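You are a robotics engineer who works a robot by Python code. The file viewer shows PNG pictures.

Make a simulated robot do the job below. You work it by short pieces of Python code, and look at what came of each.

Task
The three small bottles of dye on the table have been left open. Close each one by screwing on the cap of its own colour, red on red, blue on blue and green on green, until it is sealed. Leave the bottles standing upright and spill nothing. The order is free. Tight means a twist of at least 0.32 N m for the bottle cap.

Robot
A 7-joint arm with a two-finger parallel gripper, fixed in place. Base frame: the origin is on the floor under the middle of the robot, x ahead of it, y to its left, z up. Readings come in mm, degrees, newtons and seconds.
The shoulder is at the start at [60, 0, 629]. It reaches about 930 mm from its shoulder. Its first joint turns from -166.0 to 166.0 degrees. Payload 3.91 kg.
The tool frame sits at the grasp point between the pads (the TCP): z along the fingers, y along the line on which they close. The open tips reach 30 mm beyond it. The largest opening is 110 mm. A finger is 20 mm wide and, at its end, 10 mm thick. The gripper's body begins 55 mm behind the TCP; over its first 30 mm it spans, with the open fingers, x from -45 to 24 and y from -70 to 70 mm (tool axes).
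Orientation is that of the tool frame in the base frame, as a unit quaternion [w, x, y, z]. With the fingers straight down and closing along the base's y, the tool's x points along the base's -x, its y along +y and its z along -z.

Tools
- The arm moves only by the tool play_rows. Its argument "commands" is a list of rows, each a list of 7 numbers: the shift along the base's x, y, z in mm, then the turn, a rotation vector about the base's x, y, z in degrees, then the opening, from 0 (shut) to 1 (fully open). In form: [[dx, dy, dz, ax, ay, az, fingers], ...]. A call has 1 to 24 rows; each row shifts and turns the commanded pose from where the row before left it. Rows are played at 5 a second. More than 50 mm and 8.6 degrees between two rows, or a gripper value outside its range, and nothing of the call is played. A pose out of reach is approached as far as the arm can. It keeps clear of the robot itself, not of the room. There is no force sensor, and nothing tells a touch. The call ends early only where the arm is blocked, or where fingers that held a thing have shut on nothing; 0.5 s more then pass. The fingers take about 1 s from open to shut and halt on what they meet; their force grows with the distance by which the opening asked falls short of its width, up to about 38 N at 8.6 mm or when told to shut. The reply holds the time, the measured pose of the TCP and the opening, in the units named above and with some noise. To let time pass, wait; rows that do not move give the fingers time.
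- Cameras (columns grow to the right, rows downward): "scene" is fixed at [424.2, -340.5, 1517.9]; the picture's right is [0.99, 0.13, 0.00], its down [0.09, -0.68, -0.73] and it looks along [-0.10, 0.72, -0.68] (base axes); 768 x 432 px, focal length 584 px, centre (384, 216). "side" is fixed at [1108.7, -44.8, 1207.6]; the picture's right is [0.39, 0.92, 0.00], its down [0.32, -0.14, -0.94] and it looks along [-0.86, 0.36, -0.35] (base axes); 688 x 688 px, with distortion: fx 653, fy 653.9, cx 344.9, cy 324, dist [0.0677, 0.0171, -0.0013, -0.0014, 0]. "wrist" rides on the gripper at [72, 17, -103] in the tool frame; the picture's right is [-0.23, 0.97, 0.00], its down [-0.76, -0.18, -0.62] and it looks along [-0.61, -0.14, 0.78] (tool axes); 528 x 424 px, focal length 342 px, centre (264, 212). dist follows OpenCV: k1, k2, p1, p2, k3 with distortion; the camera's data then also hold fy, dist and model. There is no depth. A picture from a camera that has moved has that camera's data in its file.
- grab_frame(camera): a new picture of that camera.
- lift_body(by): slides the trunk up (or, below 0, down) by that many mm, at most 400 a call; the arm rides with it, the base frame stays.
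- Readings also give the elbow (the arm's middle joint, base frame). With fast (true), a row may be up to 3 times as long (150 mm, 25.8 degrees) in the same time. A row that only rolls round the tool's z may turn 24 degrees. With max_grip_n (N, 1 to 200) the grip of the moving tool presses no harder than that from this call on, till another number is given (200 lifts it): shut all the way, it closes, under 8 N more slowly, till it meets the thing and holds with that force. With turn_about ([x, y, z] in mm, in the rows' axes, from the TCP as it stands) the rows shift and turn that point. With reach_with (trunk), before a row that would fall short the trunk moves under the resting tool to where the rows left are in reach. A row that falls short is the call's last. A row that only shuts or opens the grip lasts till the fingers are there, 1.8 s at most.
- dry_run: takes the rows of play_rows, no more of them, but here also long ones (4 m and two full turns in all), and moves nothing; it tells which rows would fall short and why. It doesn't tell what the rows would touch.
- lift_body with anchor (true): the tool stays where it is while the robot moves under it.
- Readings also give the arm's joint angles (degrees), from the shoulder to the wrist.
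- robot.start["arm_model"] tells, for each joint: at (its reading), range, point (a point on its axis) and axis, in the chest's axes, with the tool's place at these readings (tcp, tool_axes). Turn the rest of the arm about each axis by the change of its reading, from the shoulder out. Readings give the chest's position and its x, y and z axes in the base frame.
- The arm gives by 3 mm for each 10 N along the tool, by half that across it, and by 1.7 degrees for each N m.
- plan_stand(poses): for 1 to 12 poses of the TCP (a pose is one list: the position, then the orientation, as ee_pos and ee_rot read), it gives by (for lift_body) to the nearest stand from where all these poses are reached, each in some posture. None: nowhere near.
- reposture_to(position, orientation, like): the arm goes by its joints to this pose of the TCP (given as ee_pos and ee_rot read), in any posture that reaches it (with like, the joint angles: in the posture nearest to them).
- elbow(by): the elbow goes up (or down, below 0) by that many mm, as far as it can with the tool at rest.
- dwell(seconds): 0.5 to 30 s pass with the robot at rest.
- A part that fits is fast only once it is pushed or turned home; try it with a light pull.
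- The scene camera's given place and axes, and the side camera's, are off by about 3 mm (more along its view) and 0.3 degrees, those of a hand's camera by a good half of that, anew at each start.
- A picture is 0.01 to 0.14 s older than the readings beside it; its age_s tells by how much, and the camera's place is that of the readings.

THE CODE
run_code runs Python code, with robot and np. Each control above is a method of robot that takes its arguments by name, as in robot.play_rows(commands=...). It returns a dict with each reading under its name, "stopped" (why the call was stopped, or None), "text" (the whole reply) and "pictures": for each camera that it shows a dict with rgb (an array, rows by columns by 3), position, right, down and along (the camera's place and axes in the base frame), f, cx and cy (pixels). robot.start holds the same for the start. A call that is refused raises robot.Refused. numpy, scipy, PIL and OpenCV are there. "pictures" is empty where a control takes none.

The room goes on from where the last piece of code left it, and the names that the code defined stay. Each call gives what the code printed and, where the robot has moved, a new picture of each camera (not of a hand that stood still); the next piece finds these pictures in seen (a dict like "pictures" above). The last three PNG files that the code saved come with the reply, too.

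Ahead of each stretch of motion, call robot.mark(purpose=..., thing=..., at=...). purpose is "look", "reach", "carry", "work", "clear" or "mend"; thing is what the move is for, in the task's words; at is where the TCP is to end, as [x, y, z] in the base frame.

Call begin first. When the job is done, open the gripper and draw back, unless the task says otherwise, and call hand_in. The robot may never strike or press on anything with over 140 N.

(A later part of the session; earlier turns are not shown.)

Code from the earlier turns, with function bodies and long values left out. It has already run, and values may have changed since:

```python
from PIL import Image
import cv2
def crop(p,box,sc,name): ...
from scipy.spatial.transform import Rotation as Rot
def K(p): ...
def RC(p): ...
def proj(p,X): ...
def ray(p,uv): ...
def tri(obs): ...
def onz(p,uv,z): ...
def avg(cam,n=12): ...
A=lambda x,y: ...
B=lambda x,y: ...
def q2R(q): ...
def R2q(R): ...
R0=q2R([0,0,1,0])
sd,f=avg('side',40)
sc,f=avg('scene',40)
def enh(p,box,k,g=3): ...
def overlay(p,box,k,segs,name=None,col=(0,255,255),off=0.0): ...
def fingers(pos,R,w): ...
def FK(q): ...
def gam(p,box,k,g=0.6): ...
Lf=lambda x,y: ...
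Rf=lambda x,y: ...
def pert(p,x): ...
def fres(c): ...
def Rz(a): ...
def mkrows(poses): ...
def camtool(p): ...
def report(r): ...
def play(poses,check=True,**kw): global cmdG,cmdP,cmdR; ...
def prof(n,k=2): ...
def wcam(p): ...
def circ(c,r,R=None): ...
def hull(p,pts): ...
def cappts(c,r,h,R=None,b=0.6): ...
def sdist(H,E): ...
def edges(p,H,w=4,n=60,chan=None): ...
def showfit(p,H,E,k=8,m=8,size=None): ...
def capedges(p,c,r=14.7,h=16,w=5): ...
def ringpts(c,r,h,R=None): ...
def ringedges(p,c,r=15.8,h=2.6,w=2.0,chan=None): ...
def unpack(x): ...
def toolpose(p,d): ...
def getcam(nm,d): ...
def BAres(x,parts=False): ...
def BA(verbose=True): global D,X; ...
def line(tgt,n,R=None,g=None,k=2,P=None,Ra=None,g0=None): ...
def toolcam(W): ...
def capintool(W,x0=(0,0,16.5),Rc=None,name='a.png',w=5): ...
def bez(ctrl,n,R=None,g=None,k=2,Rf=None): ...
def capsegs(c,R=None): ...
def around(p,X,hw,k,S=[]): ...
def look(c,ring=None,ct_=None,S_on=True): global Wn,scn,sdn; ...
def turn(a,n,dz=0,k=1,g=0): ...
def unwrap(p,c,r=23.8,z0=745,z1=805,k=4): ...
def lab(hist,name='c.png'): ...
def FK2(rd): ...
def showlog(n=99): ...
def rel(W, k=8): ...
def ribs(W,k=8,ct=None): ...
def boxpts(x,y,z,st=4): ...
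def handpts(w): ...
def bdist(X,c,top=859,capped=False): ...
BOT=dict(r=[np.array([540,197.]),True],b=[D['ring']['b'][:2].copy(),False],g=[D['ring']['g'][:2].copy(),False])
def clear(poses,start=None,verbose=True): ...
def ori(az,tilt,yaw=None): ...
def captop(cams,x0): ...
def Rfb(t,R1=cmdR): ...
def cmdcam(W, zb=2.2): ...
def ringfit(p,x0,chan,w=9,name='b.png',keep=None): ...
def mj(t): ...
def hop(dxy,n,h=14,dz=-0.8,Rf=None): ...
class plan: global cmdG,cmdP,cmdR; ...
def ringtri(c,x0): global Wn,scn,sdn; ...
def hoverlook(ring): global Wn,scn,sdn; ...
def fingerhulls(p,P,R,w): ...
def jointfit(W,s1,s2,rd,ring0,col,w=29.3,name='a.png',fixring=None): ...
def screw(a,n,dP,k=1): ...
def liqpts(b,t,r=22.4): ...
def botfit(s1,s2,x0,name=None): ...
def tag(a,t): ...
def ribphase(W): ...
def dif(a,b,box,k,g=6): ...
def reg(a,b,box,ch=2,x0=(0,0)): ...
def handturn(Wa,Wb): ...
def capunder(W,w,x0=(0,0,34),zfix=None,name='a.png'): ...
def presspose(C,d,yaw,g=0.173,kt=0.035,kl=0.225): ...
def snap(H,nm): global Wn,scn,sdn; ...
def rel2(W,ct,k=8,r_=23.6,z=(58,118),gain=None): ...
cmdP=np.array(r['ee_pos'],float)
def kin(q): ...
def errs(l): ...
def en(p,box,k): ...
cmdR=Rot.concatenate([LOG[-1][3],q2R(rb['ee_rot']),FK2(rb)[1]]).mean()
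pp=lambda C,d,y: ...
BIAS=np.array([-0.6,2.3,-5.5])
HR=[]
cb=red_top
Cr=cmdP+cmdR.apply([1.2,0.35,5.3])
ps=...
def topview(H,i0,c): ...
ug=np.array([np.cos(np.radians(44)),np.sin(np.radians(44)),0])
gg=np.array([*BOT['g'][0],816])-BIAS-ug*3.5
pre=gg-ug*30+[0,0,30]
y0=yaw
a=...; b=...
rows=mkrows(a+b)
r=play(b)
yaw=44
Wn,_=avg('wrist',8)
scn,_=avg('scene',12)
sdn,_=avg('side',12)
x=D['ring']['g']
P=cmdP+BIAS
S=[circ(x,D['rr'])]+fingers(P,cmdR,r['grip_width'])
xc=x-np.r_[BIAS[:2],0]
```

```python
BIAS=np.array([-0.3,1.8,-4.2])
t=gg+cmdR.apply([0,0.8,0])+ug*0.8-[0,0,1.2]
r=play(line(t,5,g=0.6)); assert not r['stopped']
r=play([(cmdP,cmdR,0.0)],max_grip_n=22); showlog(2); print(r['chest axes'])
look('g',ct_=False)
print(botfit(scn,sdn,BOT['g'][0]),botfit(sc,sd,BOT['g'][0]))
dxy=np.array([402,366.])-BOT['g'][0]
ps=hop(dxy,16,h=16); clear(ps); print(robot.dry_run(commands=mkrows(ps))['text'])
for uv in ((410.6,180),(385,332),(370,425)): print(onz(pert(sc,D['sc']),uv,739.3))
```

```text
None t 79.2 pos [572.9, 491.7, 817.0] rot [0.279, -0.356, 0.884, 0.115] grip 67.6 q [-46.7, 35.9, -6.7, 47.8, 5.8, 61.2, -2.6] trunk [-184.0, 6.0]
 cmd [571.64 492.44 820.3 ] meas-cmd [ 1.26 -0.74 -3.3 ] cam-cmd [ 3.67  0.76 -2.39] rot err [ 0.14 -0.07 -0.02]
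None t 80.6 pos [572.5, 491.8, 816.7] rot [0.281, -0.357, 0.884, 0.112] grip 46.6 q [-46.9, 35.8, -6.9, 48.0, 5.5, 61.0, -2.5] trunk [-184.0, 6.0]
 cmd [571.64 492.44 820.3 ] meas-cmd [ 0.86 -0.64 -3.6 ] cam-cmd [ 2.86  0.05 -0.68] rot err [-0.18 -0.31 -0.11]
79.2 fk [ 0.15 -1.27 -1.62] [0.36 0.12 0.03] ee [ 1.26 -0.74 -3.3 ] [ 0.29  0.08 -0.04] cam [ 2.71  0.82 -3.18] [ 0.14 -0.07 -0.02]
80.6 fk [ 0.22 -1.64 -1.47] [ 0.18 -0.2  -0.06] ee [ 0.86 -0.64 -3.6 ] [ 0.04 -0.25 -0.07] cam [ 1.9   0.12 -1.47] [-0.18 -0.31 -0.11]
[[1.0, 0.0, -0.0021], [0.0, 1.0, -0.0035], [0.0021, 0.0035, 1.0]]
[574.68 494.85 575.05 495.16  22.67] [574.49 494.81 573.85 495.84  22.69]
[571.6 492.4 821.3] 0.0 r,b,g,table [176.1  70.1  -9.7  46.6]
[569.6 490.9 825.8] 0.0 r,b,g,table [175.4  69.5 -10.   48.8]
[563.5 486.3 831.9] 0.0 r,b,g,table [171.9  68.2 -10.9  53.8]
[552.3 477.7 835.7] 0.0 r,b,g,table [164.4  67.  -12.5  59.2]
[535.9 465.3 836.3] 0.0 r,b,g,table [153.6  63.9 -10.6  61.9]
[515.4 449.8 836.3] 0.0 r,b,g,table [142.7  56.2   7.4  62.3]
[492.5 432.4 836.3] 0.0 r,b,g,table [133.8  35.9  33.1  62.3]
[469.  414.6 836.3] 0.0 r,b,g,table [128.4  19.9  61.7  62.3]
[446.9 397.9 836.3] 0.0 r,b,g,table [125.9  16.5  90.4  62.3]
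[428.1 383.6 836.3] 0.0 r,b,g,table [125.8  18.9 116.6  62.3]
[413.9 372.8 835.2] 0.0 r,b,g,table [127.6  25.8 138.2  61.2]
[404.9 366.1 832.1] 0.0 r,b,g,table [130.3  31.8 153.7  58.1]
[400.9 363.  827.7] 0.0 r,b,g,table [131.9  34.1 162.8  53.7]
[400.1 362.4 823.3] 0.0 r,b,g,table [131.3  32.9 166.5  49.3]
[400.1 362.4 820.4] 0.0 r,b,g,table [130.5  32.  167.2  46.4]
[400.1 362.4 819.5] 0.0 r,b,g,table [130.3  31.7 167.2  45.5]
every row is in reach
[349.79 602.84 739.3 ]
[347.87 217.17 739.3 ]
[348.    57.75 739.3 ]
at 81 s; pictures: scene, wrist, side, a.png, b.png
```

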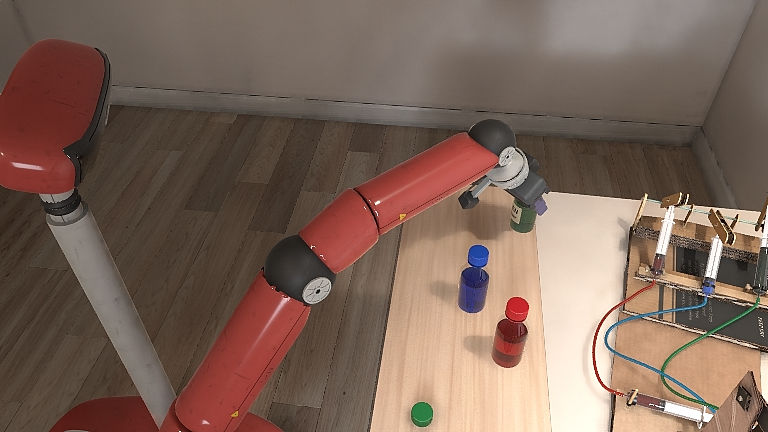

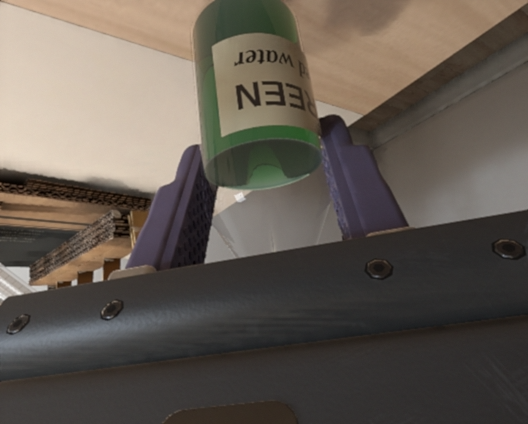

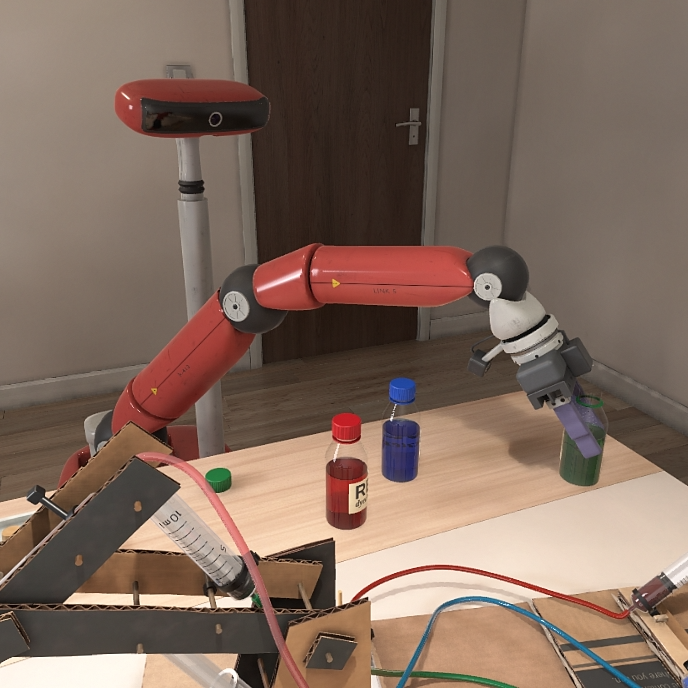

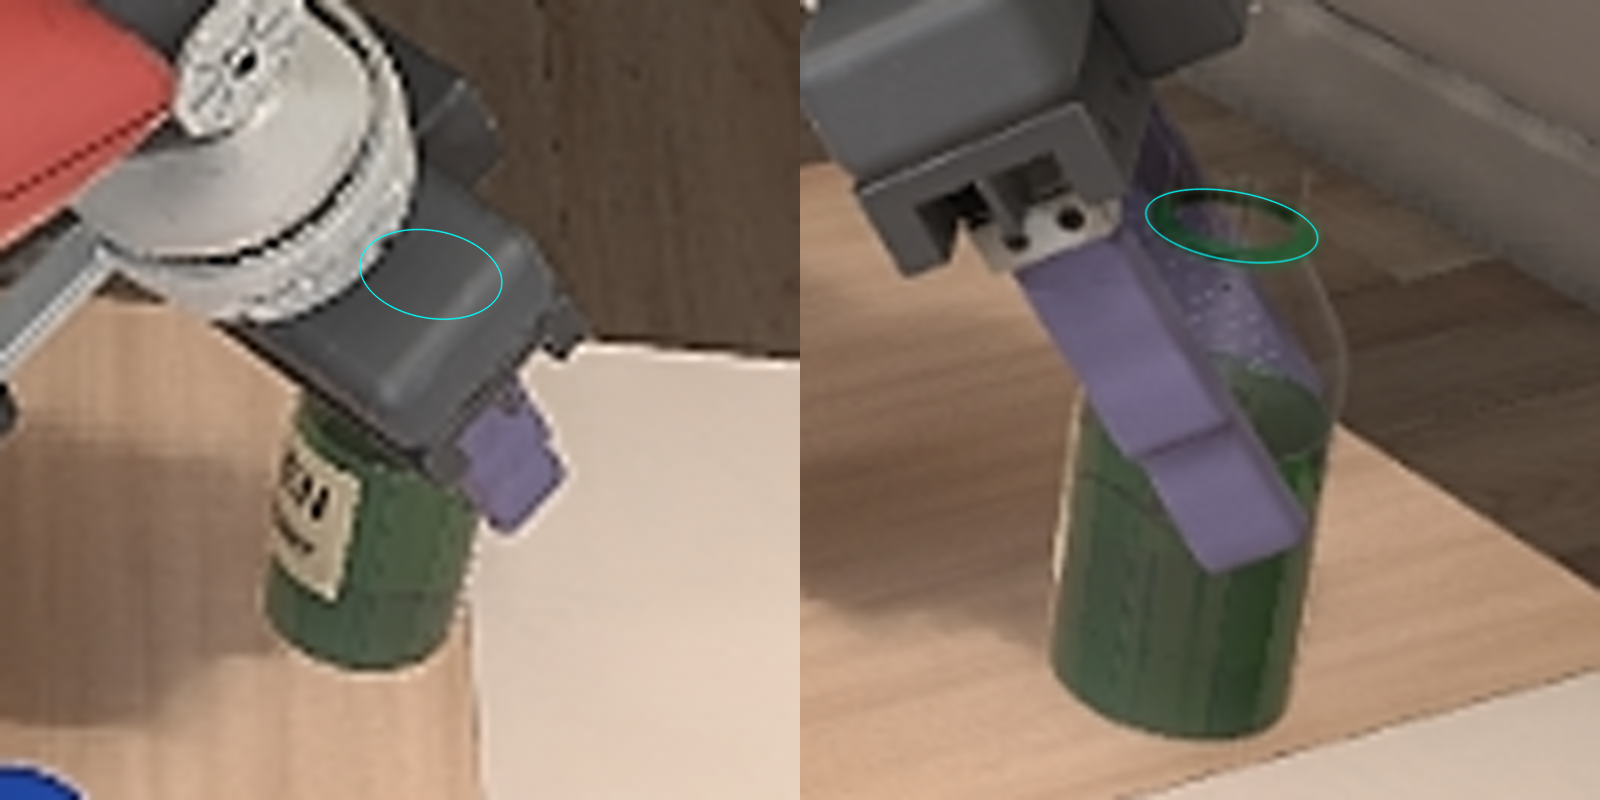

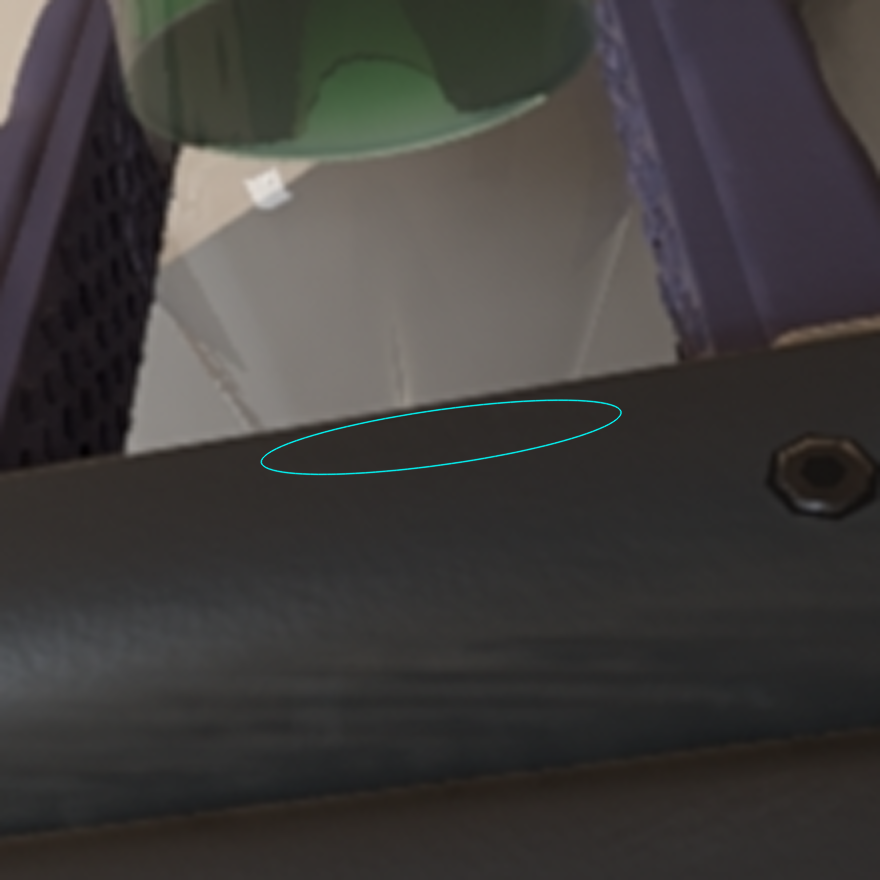

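```python
dxy=np.array([405,369.])-BOT['g'][0]
ps=hop(dxy,16,h=16,dz=-1.3); print(clear(ps,verbose=False))
robot.mark(purpose='carry',thing='green bottle',at=[float(v) for v in ps[-1][0]+BIAS])
Wg=Wn
r=play(ps); showlog(2); print(r['chest axes'])
BOT['g'][0]=np.array([405,369.])
look('g',ring=np.array([405,369,844.3]),ct_=False); print(botfit(scn,sdn,BOT['g'][0]))
```

```text
[126.24  16.94 -12.58  45.01]
None t 84.1 pos [403.7, 364.8, 817.2] rot [0.28, -0.358, 0.884, 0.112] grip 46.6 q [-56.2, -0.6, -8.6, 100.0, -3.0, 45.4, 4.9] trunk [-184.0, 6.0]
 cmd [403.1  365.4  819.02] meas-cmd [ 0.6  -0.6  -1.82] cam-cmd [2.   0.06 0.01] rot err [-0.04 -0.33 -0.02]
80.6 fk [ 0.22 -1.64 -1.47] [ 0.18 -0.2  -0.06] ee [ 0.86 -0.64 -3.6 ] [ 0.04 -0.25 -0.07] cam [ 1.9   0.12 -1.47] [-0.18 -0.31 -0.11]
84.1 fk [ 0.75 -2.19 -0.45] [ 0.14 -0.21  0.08] ee [ 0.6  -0.6  -1.82] [-0.04 -0.17  0.05] cam [ 1.04  0.12 -0.78] [-0.04 -0.33 -0.02]
[[1.0, 0.0, -0.0006], [0.0, 1.0, -0.0023], [0.0006, 0.0023, 1.0]]
[406.44 368.34 406.21 367.56  22.52]
at 84 s; pictures: scene, wrist, side, a.png, b.png
```

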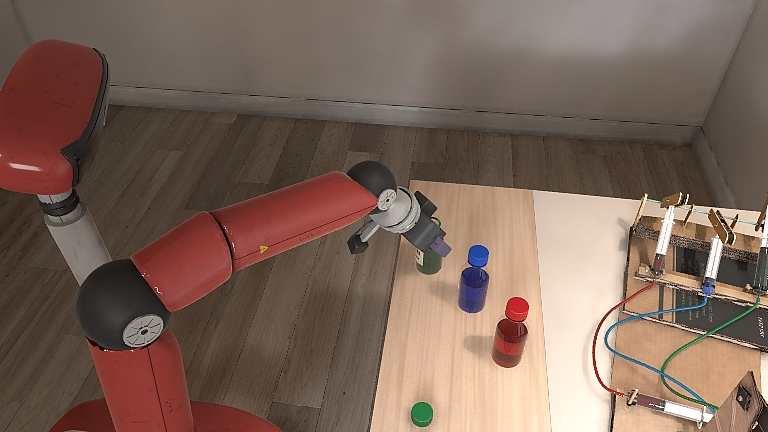

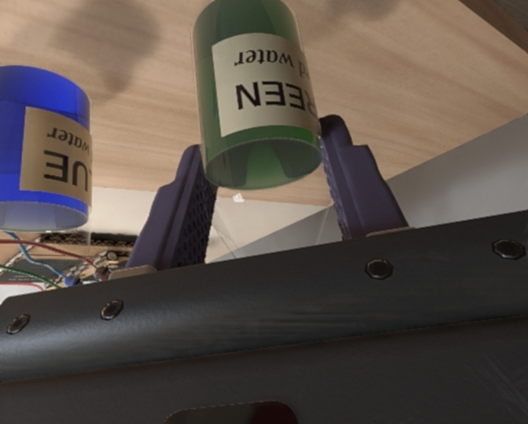

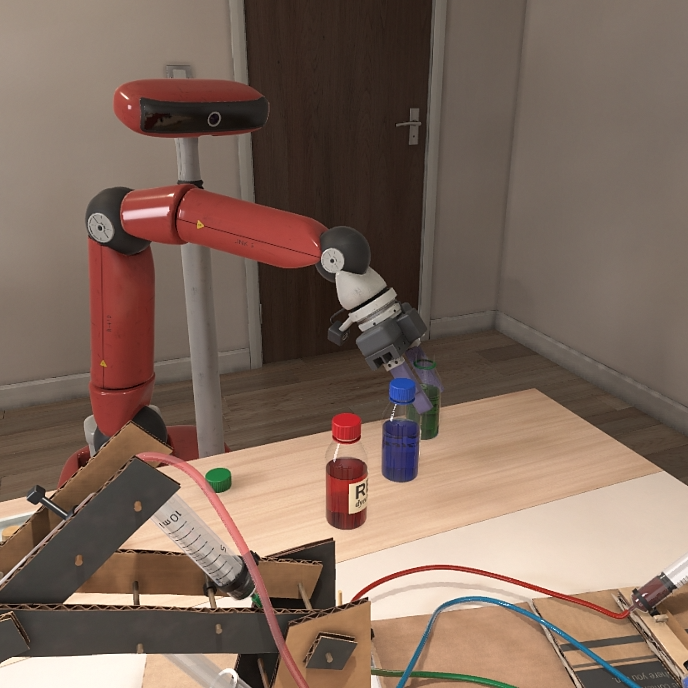

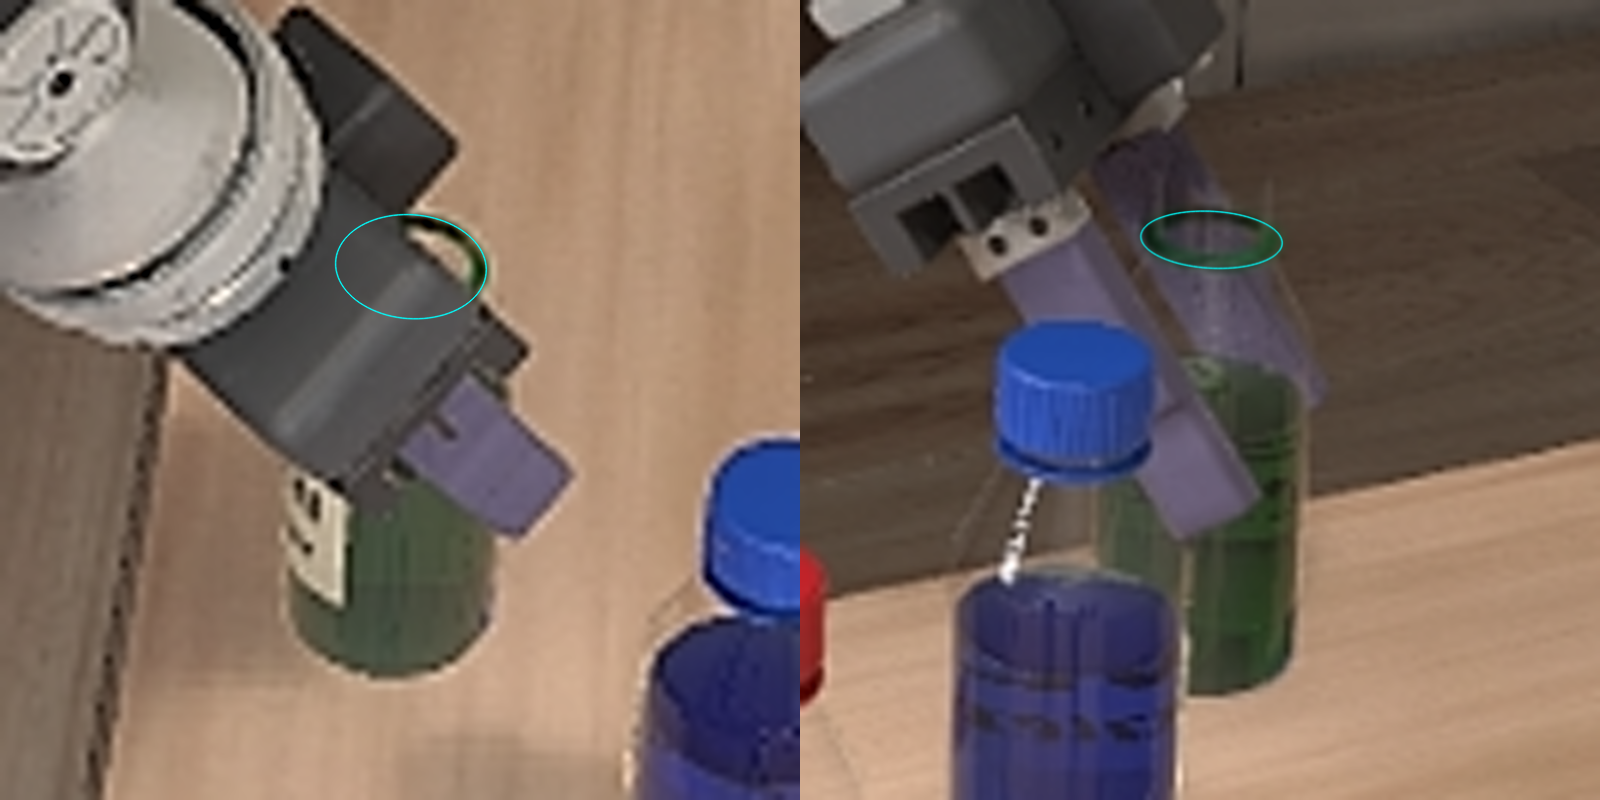

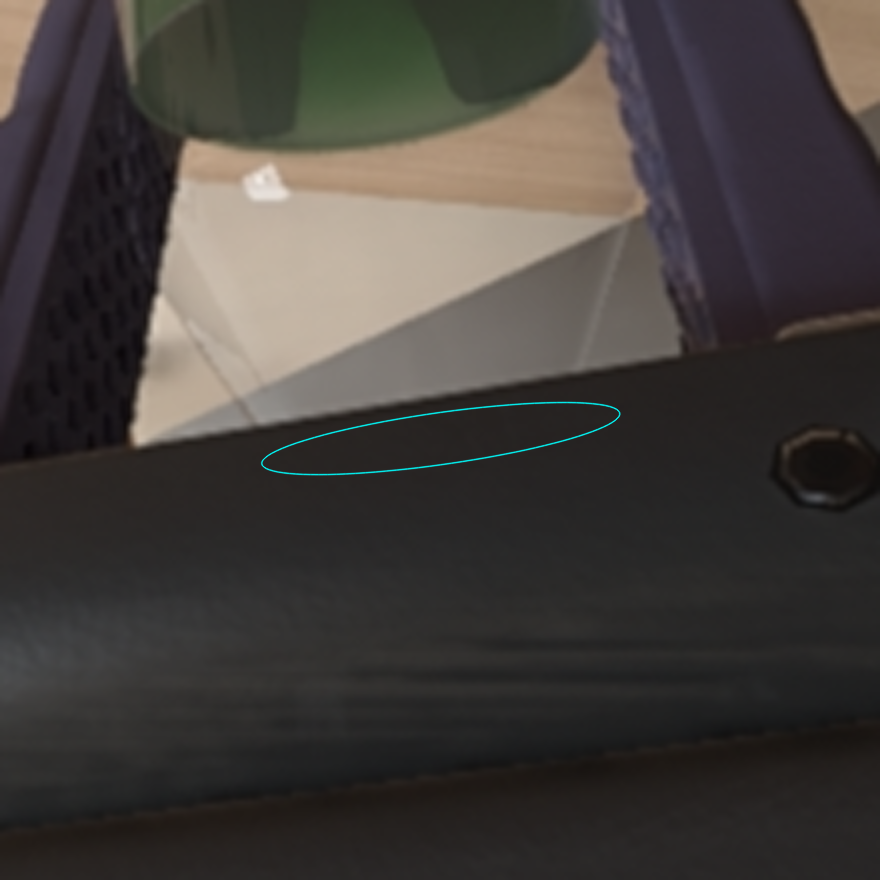

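```python
BIAS=np.array([0.3,1.5,-4.0])
capg=np.r_[D['cap']['g'][:2]-BIAS[:2],808]
with plan() as pl:
    a=pl.add([(cmdP,cmdR,0.64)])
    a+=pl.add(line(cmdP-ug*52+[0,0,45],4,R=ori(44,28,44),k=1))
    b=pl.add(bez([[335,280,890],[405,110,900],capg],17,g=0.48,k=2,Rf=lambda t:ori(44,28*max(0,1-t*1.2),44+118*t)))
m=clear((a+b)[1:],start=a[0]); print(np.linalg.norm(np.array(mkrows(a+b))[:,3:6],axis=1).max(),robot.dry_run(commands=mkrows(a+b))['text'])
if m.min()>7:
    robot.mark(purpose='clear',thing='green bottle',at=[float(v) for v in a[-1][0]+BIAS])
    r=play(a); assert not r['stopped']
    robot.mark(purpose='reach',thing='green cap',at=[419,80,772])
    r=play(b,max_grip_n=200); yaw=162; showlog(1)
    ringg=ringtri('g',[405,369,844.3]); print(ringg); scg0,sdg0=scn,sdn
    p=cmdcam(Wn,BIAS[2])
    E,x=capedges(p,[*capg[:2],754.5],D['cr'],D['ch'],w=7); print(x)
    Image.fromarray(showfit(p,hull(p,cappts(x,D['cr'],D['ch'])),E,size=600)).save('a.png')
```

```text
[396.9 359.4 826.5] 0.64 r,b,g,table [130.1  31.   10.8  47.6]
[384.4 347.3 841.5] 0.64 r,b,g,table [133.8  35.1  10.8  57.4]
[371.9 335.3 856.5] 0.64 r,b,g,table [138.4  39.6  12.3  72.1]
[365.7 329.3 864. ] 0.64 r,b,g,table [144.3  46.1  22.3  84.4]
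[363.  324.  866.5] 0.64 r,b,g,table [146.9  50.8  29.3  89.8]
[359.6 312.3 870.9] 0.63 r,b,g,table [143.6  53.2  34.9  91.7]
[358.  293.6 875.7] 0.62 r,b,g,table [135.9  56.3  45.   94.3]
[359.  274.5 879.1] 0.61 r,b,g,table [127.4  58.7  59.6  96.7]
[361.7 255.4 881.1] 0.6 r,b,g,table [119.1  60.5  76.   98.3]
[365.4 236.4 882. ] 0.59 r,b,g,table [111.4  64.   92.7  99.3]
[370.  217.5 881.8] 0.58 r,b,g,table [104.4  69.5 106.6  99.8]
[375.1 198.9 880.4] 0.57 r,b,g,table [ 98.4  76.7 120.5  99.2]
[380.7 180.4 877.9] 0.55 r,b,g,table [ 93.7  83.5 133.6  97.7]
[386.6 162.4 874. ] 0.54 r,b,g,table [ 90.6  91.7 146.5  95.2]
[392.7 144.8 868.6] 0.53 r,b,g,table [ 89.4 101.2 159.7  91.3]
[398.9 127.9 861.3] 0.52 r,b,g,table [ 88.  110.7 173.2  85.6]
[404.9 112.  851.9] 0.51 r,b,g,table [ 81.8 113.8 180.   77.6]
[410.6  97.9 839.9] 0.5 r,b,g,table [ 78.5 118.8 186.2  66.4]
[415.4  86.3 825.2] 0.49 r,b,g,table [ 78.2 126.2 191.1  51.7]
[417.9  80.3 814. ] 0.48 r,b,g,table [ 79.5 134.4 194.7  40.5]
[418.9  78.  808. ] 0.48 r,b,g,table [ 81.5 136.8 196.6  34.5]
8.178884979102898 every row is in reach
None t 86.2 pos [365.6, 331.3, 860.6] rot [0.226, -0.362, 0.9, 0.093] grip 70.6 q [-56.2, -5.1, -7.6, 95.3, -3.0, 61.4, 5.3] trunk [-184.0, 6.0]
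 cmd [365.7  329.28 864.02] meas-cmd [-0.1   2.02 -3.42] cam-cmd [ 1.02  2.2  -2.63] rot err [ 0.15 -0.26  0.04]
None t 90.1 pos [419.9, 78.0, 804.1] rot [0.001, 0.987, -0.158, -0.001] grip 52.4 q [-47.9, -3.4, -33.9, 98.3, -1.9, 84.6, -147.6] trunk [-184.0, 6.0]
 cmd [418.9   78.03 808.  ] meas-cmd [ 1.   -0.03 -3.9 ] cam-cmd [-0.08  2.25 -2.45] rot err [ 0.02  0.15 -0.11]
90.1 fk [-0.44 -1.21 -3.63] [ 0.01  0.12 -0.18] ee [ 1.   -0.03 -3.9 ] [-0.1   0.13 -0.19] cam [ 0.63  1.27 -2.73] [ 0.02  0.15 -0.11]
[405.28 368.43 844.95]
[418.72  78.55 753.9 ]
at 90 s; pictures: scene, wrist, side, c.png, a.png
```

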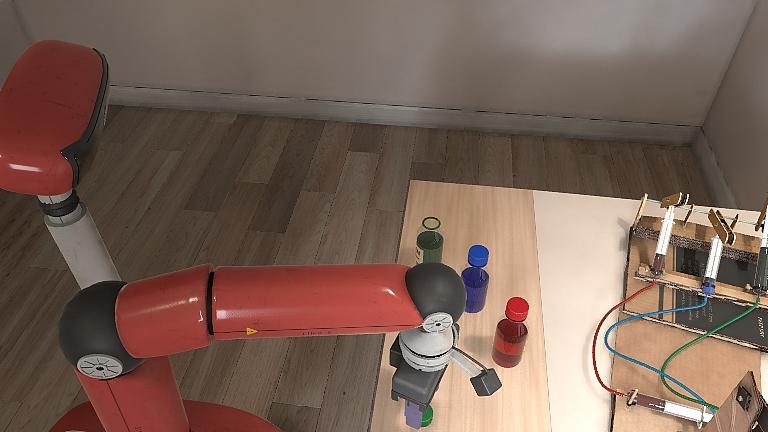

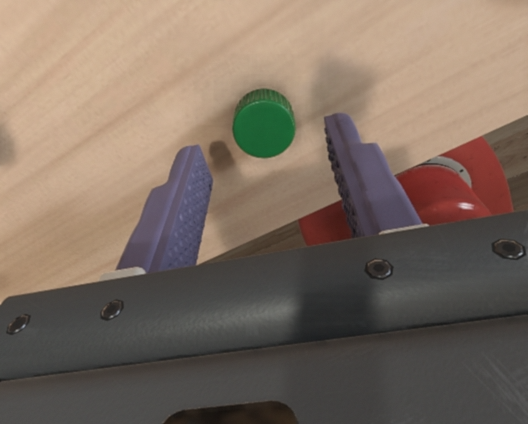

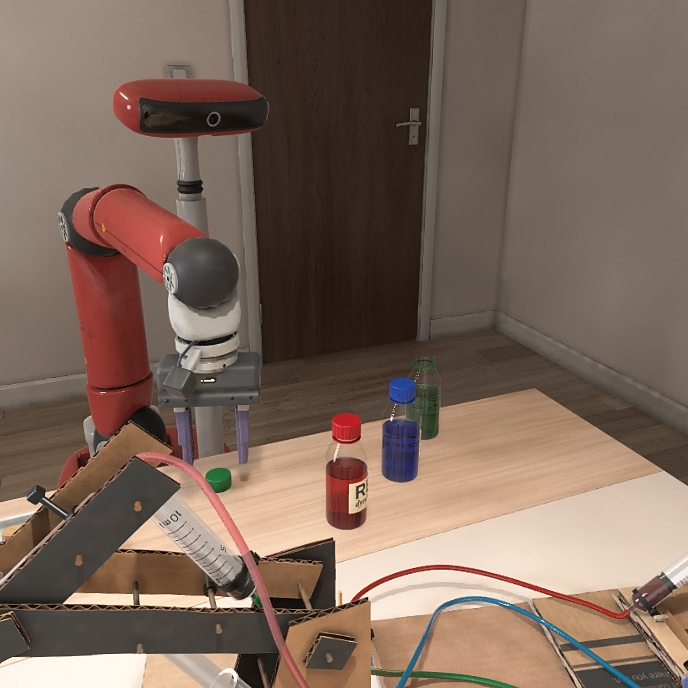

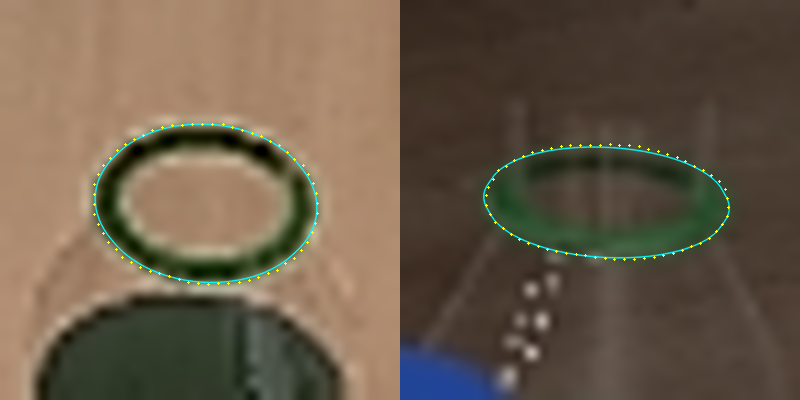

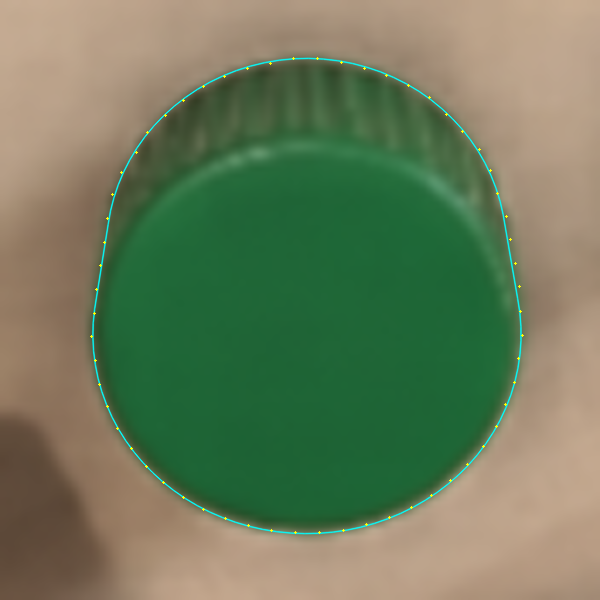

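```python
ps=line([418.4,78.6,774.9],5,g=0.37); print(clear(ps,verbose=False))
r=play(ps)
W,_=avg('wrist',8); ct=capintool(W); print(ct)
assert abs(ct[0])<2.5 and abs(ct[1])<2.5 and 15.3<ct[2]<20
e=cmdR.apply([ct[0]-0.1,ct[1],ct[2]-17.0]); e=e if np.linalg.norm(e)>0.7 else e*0
r=play(([(cmdP+e,cmdR,0.33)] if e.any() else [])+[(cmdP+e,cmdR,0.0)]); showlog(1)
W,_=avg('wrist',8); ct=capintool(W); print(ct)
```

```text
[ 73.82 131.72 193.18   1.4 ]
None t 91.4 pos [418.2, 80.0, 770.8] rot [0.002, 0.987, -0.158, -0.003] grip 42.2 q [-47.6, -3.2, -33.5, 103.6, -1.9, 79.3, -147.4] trunk [-184.0, 6.0]
 cmd [418.4  78.6 774.9] meas-cmd [-0.2  1.4 -4.1] cam-cmd [-2.02  2.5  -3.84] rot err [-0.1   0.31 -0.06]
[ 1.3   0.9  16.72]
None t 92.1 pos [420.6, 79.0, 771.9] rot [0.0, 0.988, -0.157, -0.003] grip 29.3 q [-47.3, -2.9, -33.8, 103.2, -1.5, 79.5, -148.0] trunk [-184.0, 6.0]
 cmd [419.26  77.37 775.18] meas-cmd [ 1.34  1.63 -3.28] cam-cmd [-0.07  2.19 -2.21] rot err [ 0.21  0.23 -0.16]
92.1 fk [ 0.07 -0.27 -3.14] [ 0.09  0.36 -0.19] ee [ 1.34  1.63 -3.28] [ 0.05  0.34 -0.06] cam [ 0.64  1.21 -2.49] [ 0.21  0.23 -0.16]
[ 0.37 -0.1  17.08]
at 92 s; pictures: scene, wrist, side, a.png
```

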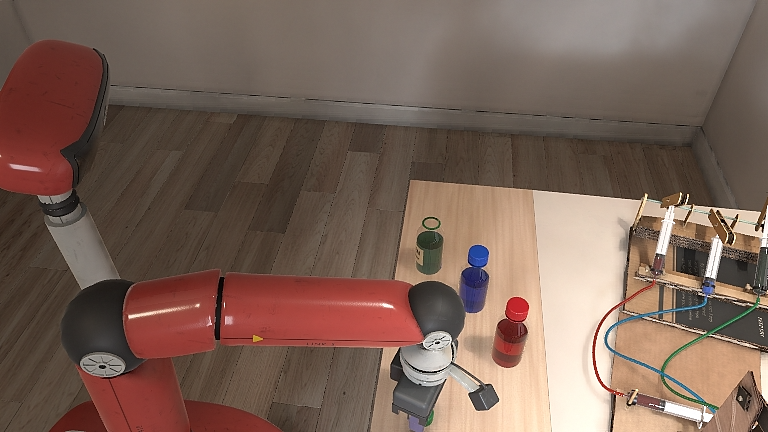

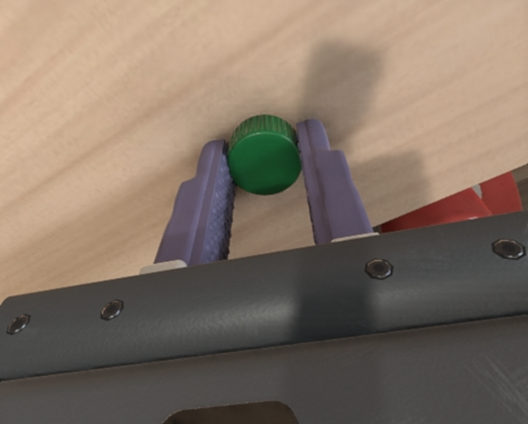

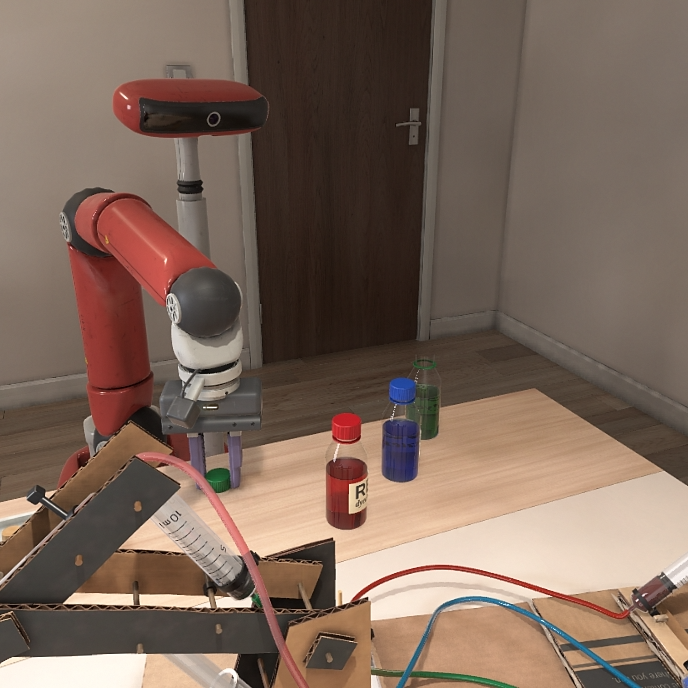

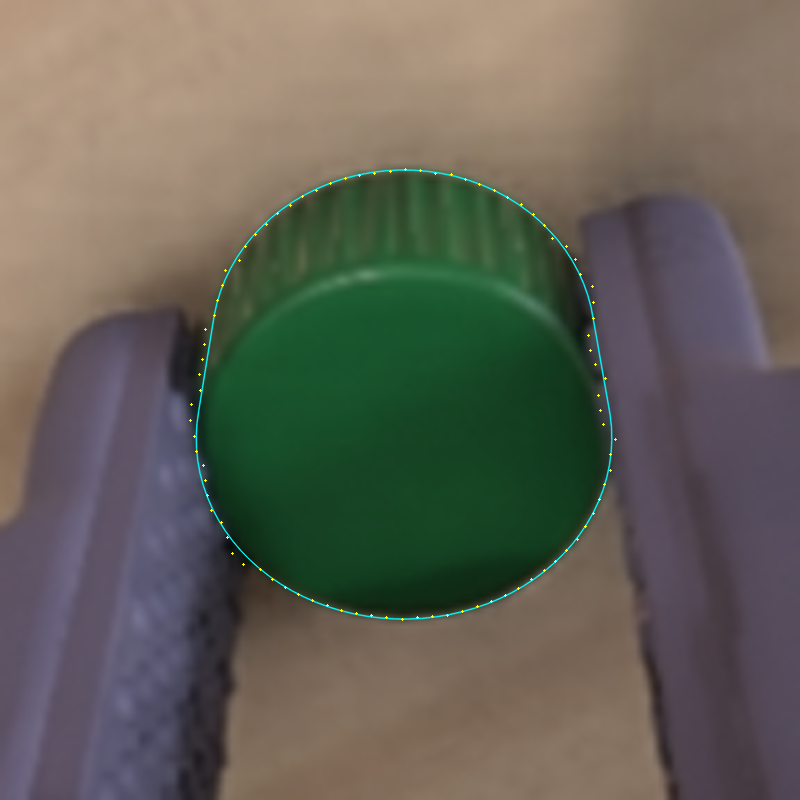

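```python
ringg=np.array([405.1,368.9,844.3]); BOT['g'][0]=ringg[:2]; BIAS=np.array([-0.3,1.8,-5.3]); yaw=186
ps=bez([[415,85,890],[385,230,930],[404,363,935],[405.3,367,902.5]],15,R=Rz(yaw)*R0,k=4)
m=clear(ps)
robot.mark(purpose='carry',thing='green cap',at=[405,369,885])
assert m[:2].min()>10 and m[2]>3
r=play(ps); showlog(1); print(r['chest axes'])
Wn,_=avg('wrist',10); scn,_=avg('scene',15); sdn,_=avg('side',15)
x,off=jointfit(Wn,scn,sdn,r,ringg,'g',name='c.png')
cc=np.r_[ringg[:2],x[2]-x[5]]; S=capsegs(cc)+[circ(ringg,D['rr'])]
Image.fromarray(np.hstack([around(pert(scn,D['sc']),cc-[0,0,20],40,10,S),around(pert(sdn,D['sd']),cc-[0,0,20],40,10,S)])).save('a.png')
```

```text
[419.   78.  781.8] 0.0 r,b,g,table [ 74.3 132.3 193.6   2.6]
[418.2  80.3 794.8] 0.0 r,b,g,table [ 75.2 131.9 192.3  11.3]
[416.6  86.6 813.6] 0.0 r,b,g,table [ 78.4 131.  189.2  26.2]
[413.9  99.8 836.3] 0.0 r,b,g,table [ 79.7 122.2 183.1  46.3]
[410.2 122.4 860.2] 0.0 r,b,g,table [ 82.2 108.3 168.5  69.4]
[406.7 149.3 879.2] 0.0 r,b,g,table [ 93.5  98.  151.4  91.7]
[403.7 178.8 894. ] 0.0 r,b,g,table [100.7  94.  135.5 109.3]
[401.5 209.8 905.3] 0.0 r,b,g,table [108.5  76.2 118.7 122.9]
[400.1 241.9 913.6] 0.0 r,b,g,table [114.7  62.5  90.2 133.2]
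[399.7 274.6 919. ] 0.0 r,b,g,table [119.6  59.6  60.4 140.5]
[400.3 307.6 921.2] 0.0 r,b,g,table [130.7  60.3  34.2 144.9]
[401.7 334.  919.9] 0.0 r,b,g,table [145.7  58.9  24.6 145.1]
[403.4 353.3 915.4] 0.0 r,b,g,table [156.3  60.3  20.1 140.6]
[404.8 364.3 908.4] 0.0 r,b,g,table [159.6  64.2  13.1 133.6]
[405.3 367.  902.5] 0.0 r,b,g,table [157.9  66.9   7.4 127.7]
None t 95.6 pos [406.4, 367.6, 898.0] rot [-0.001, 0.999, 0.052, 0.0] grip 29.3 q [-59.6, 25.3, -25.4, 46.7, 11.3, 109.7, -145.7] trunk [-184.0, 6.0]
 cmd [405.3 367.  902.5] meas-cmd [ 1.1  0.6 -4.5] cam-cmd [-0.96  2.28 -3.99] rot err [0.17 0.09 0.19]
95.6 fk [ 0.03 -1.16 -2.81] [ 0.04  0.01 -0.07] ee [ 1.1  0.6 -4.5] [ 0.11  0.01 -0.04] cam [ 0.09  1.68 -4.27] [0.17 0.09 0.19]
[[1.0, 0.0, -0.0013], [0.0, 1.0, -0.0033], [0.0013, 0.0033, 1.0]]
tool [404.93 369.03 897.28] ct [ 0.49 -0.09 17.01] ring [405.15 368.93 844.35] cap bottom - ring [ 0.24  0.31 20.52]
at 96 s; pictures: scene, wrist, side, c.png, a.png
```

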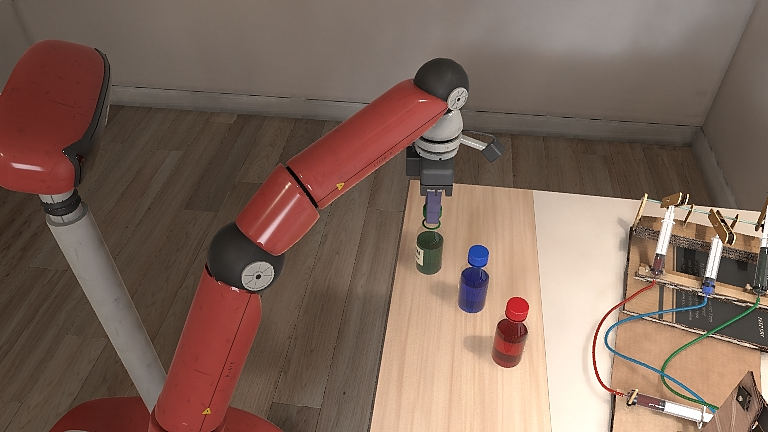

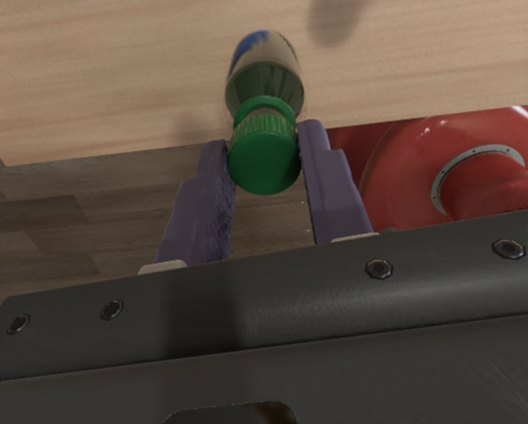

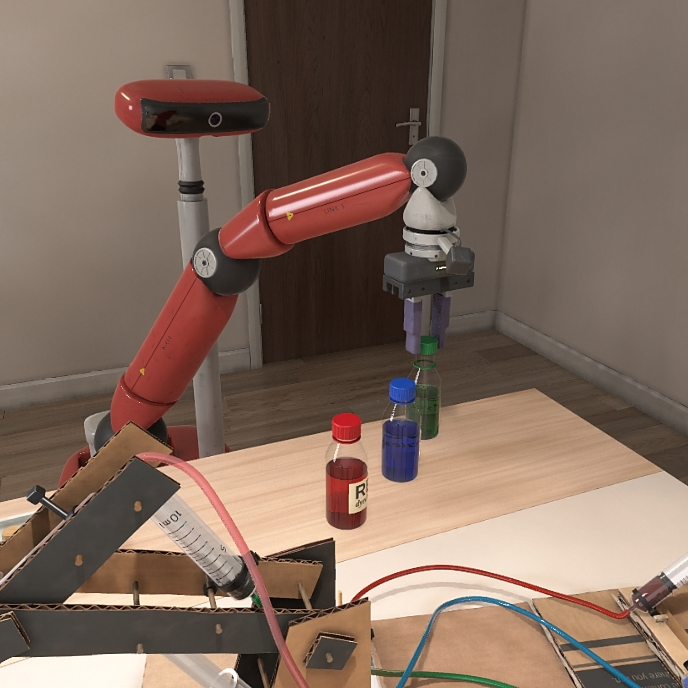

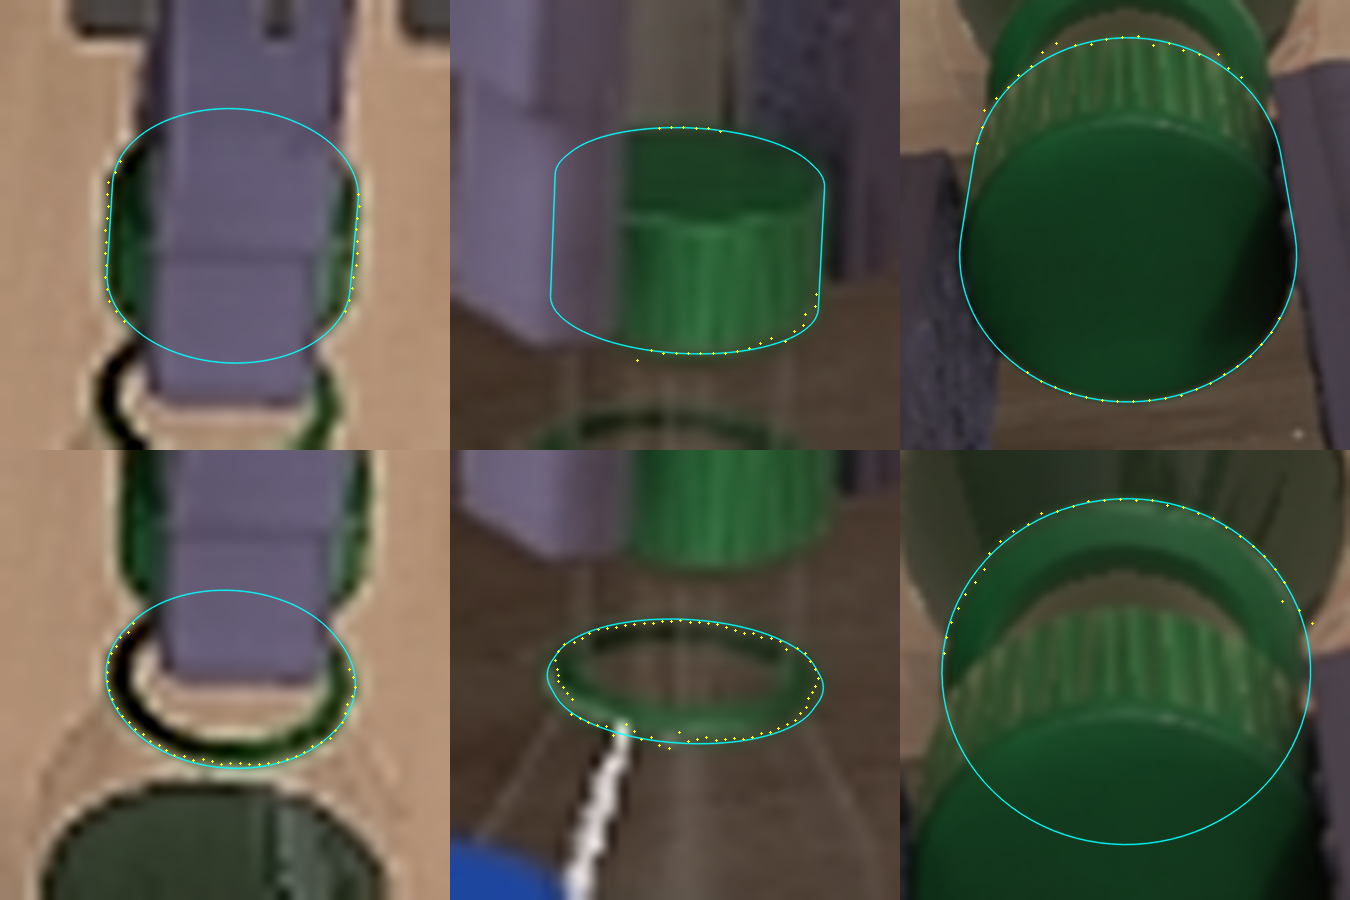

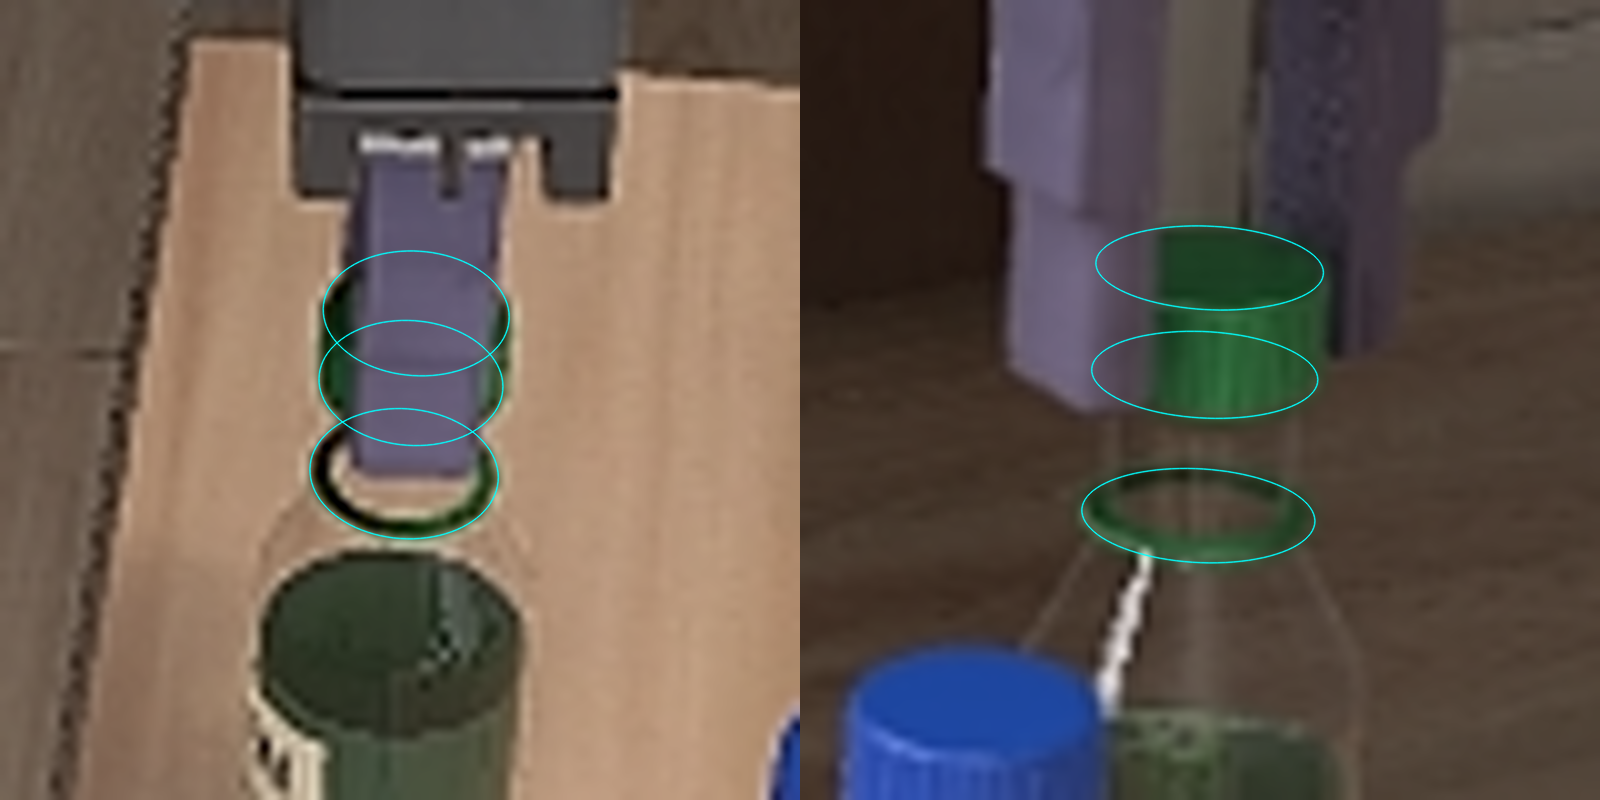

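```python
def pg(C,d,yaw,g=0.0,kt=0.055,kl=0.26):
    u=np.r_[C[:2]-[60,0],0]; u/=np.linalg.norm(u); t=np.array([-u[1],u[0],0]); v=np.array([C[0],0.88*C[1],0])/525
    return (C+v*kl*max(d,0)-[0,0,d],Rot.from_rotvec(t*np.radians(kt*max(d,0)))*Rz(yaw)*R0,g)
HG=[('hov',Wn,scn,sdn)]
c0=cmdP.copy(); z0=np.array(r['chest axes'][2][:2])
r=play([(c0+[-0.1,-0.1,z],cmdR,0) for z in (-1.8,-3.6,-5.4,-7.5)]); print(r['chest axes'])
assert np.linalg.norm(np.array(r['chest axes'][2][:2])-z0)<0.0004
Cg=np.r_[cmdP[:2],890.1]
r=play([pg(Cg,d,yaw,kt=0) for d in (-2.5,0.5,3.5,6)]); showlog(1); print(r['chest axes'])
snap(HG,'0'); assert r['ee_pos'][2]<887.5
robot.mark(purpose='work',thing='green cap',at=[405,369,881])
r=play([pg(Cg-[0,0,3.3*t],6+2*t,yaw-240*t,kt=0) for t in prof(13,2)]); yaw-=240; showlog(1); print(r['chest axes'])
look('g',ring=ringg); HG.append(('240',Wn,scn,sdn))
def labs(H):
    rows=[]
    for nm,W,s1,s2 in H:
        x=botfit(s1,s2,ringg[:2]); print(nm,x); rows.append(tag(unwrap(pert(s1,D['sc']),x[:2]*0.35+x[2:4]*0.65,23.6),nm)[:,240:])
    rows+=[rel(h[1]) for h in H[2:]]+[ribs(h[1]) for h in H[2:]]
    Image.fromarray(np.vstack(rows)).save('c.png')
labs(HG)
```

```text
None t 96.7 pos [406.6, 367.6, 891.1] rot [-0.001, 0.999, 0.051, 0.0] grip 29.3 q [-60.1, 24.6, -25.3, 49.0, 10.9, 108.0, -145.7] trunk [-184.0, 6.0]
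 cmd [405.2 366.9 895. ] meas-cmd [ 1.4  0.7 -3.9] cam-cmd [-1.09  2.14 -4.05] rot err [0.07 0.06 0.08]
[[1.0, 0.0, -0.0014], [0.0, 1.0, -0.0033], [0.0014, 0.0033, 1.0]]
None t 97.7 pos [406.6, 366.2, 885.2] rot [-0.001, 0.999, 0.051, 0.0] grip 29.3 q [-60.3, 23.9, -25.1, 51.4, 10.6, 106.3, -145.8] trunk [-184.0, 6.0]
 cmd [406.4  367.86 884.1 ] meas-cmd [ 0.2  -1.66  1.1 ] cam-cmd [-1.73  0.15  1.41] rot err [0.35 0.14 0.02]
97.7 fk [-0.67 -3.18  2.49] [ 0.28  0.06 -0.06] ee [ 0.2  -1.66  1.1 ] [ 0.11  0.01 -0.16] cam [-0.68 -0.45  1.12] [0.35 0.14 0.02]
[[1.0, 0.0, -0.0007], [0.0, 1.0, -0.0025], [0.0007, 0.0025, 1.0]]
None t 100.7 pos [406.6, 366.6, 882.9] rot [0.004, 0.453, 0.891, 0.0] grip 29.3 q [-79.9, 35.1, -73.9, 52.2, 36.3, 111.7, 78.8] trunk [-184.0, 6.0]
 cmd [406.81 368.18 878.8 ] meas-cmd [-0.21 -1.58  4.1 ] cam-cmd [ 1.19 -4.4   4.16] rot err [-0.36 -0.29  0.16]
100.7 fk [ 0.22 -3.93  5.13] [-0.11 -0.44 -0.02] ee [-0.21 -1.58  4.1 ] [-0.21 -0.41  0.1 ] cam [ 1.19 -3.19  3.87] [-0.36 -0.29  0.16]
[[1.0, -0.0001, -0.0001], [0.0001, 1.0, -0.0021], [0.0001, 0.0021, 1.0]]
cap in tool [ 0.99  0.14 16.26] cap top [407.6  365.76 866.41]
hov [406.35 368.3  405.32 368.01  22.49]
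0 [407.5  367.35 406.28 367.11  22.48]
240 [407.26 367.06 406.05 367.11  22.55]
at 101 s; pictures: scene, wrist, side, a.png, b.png, c.png
```

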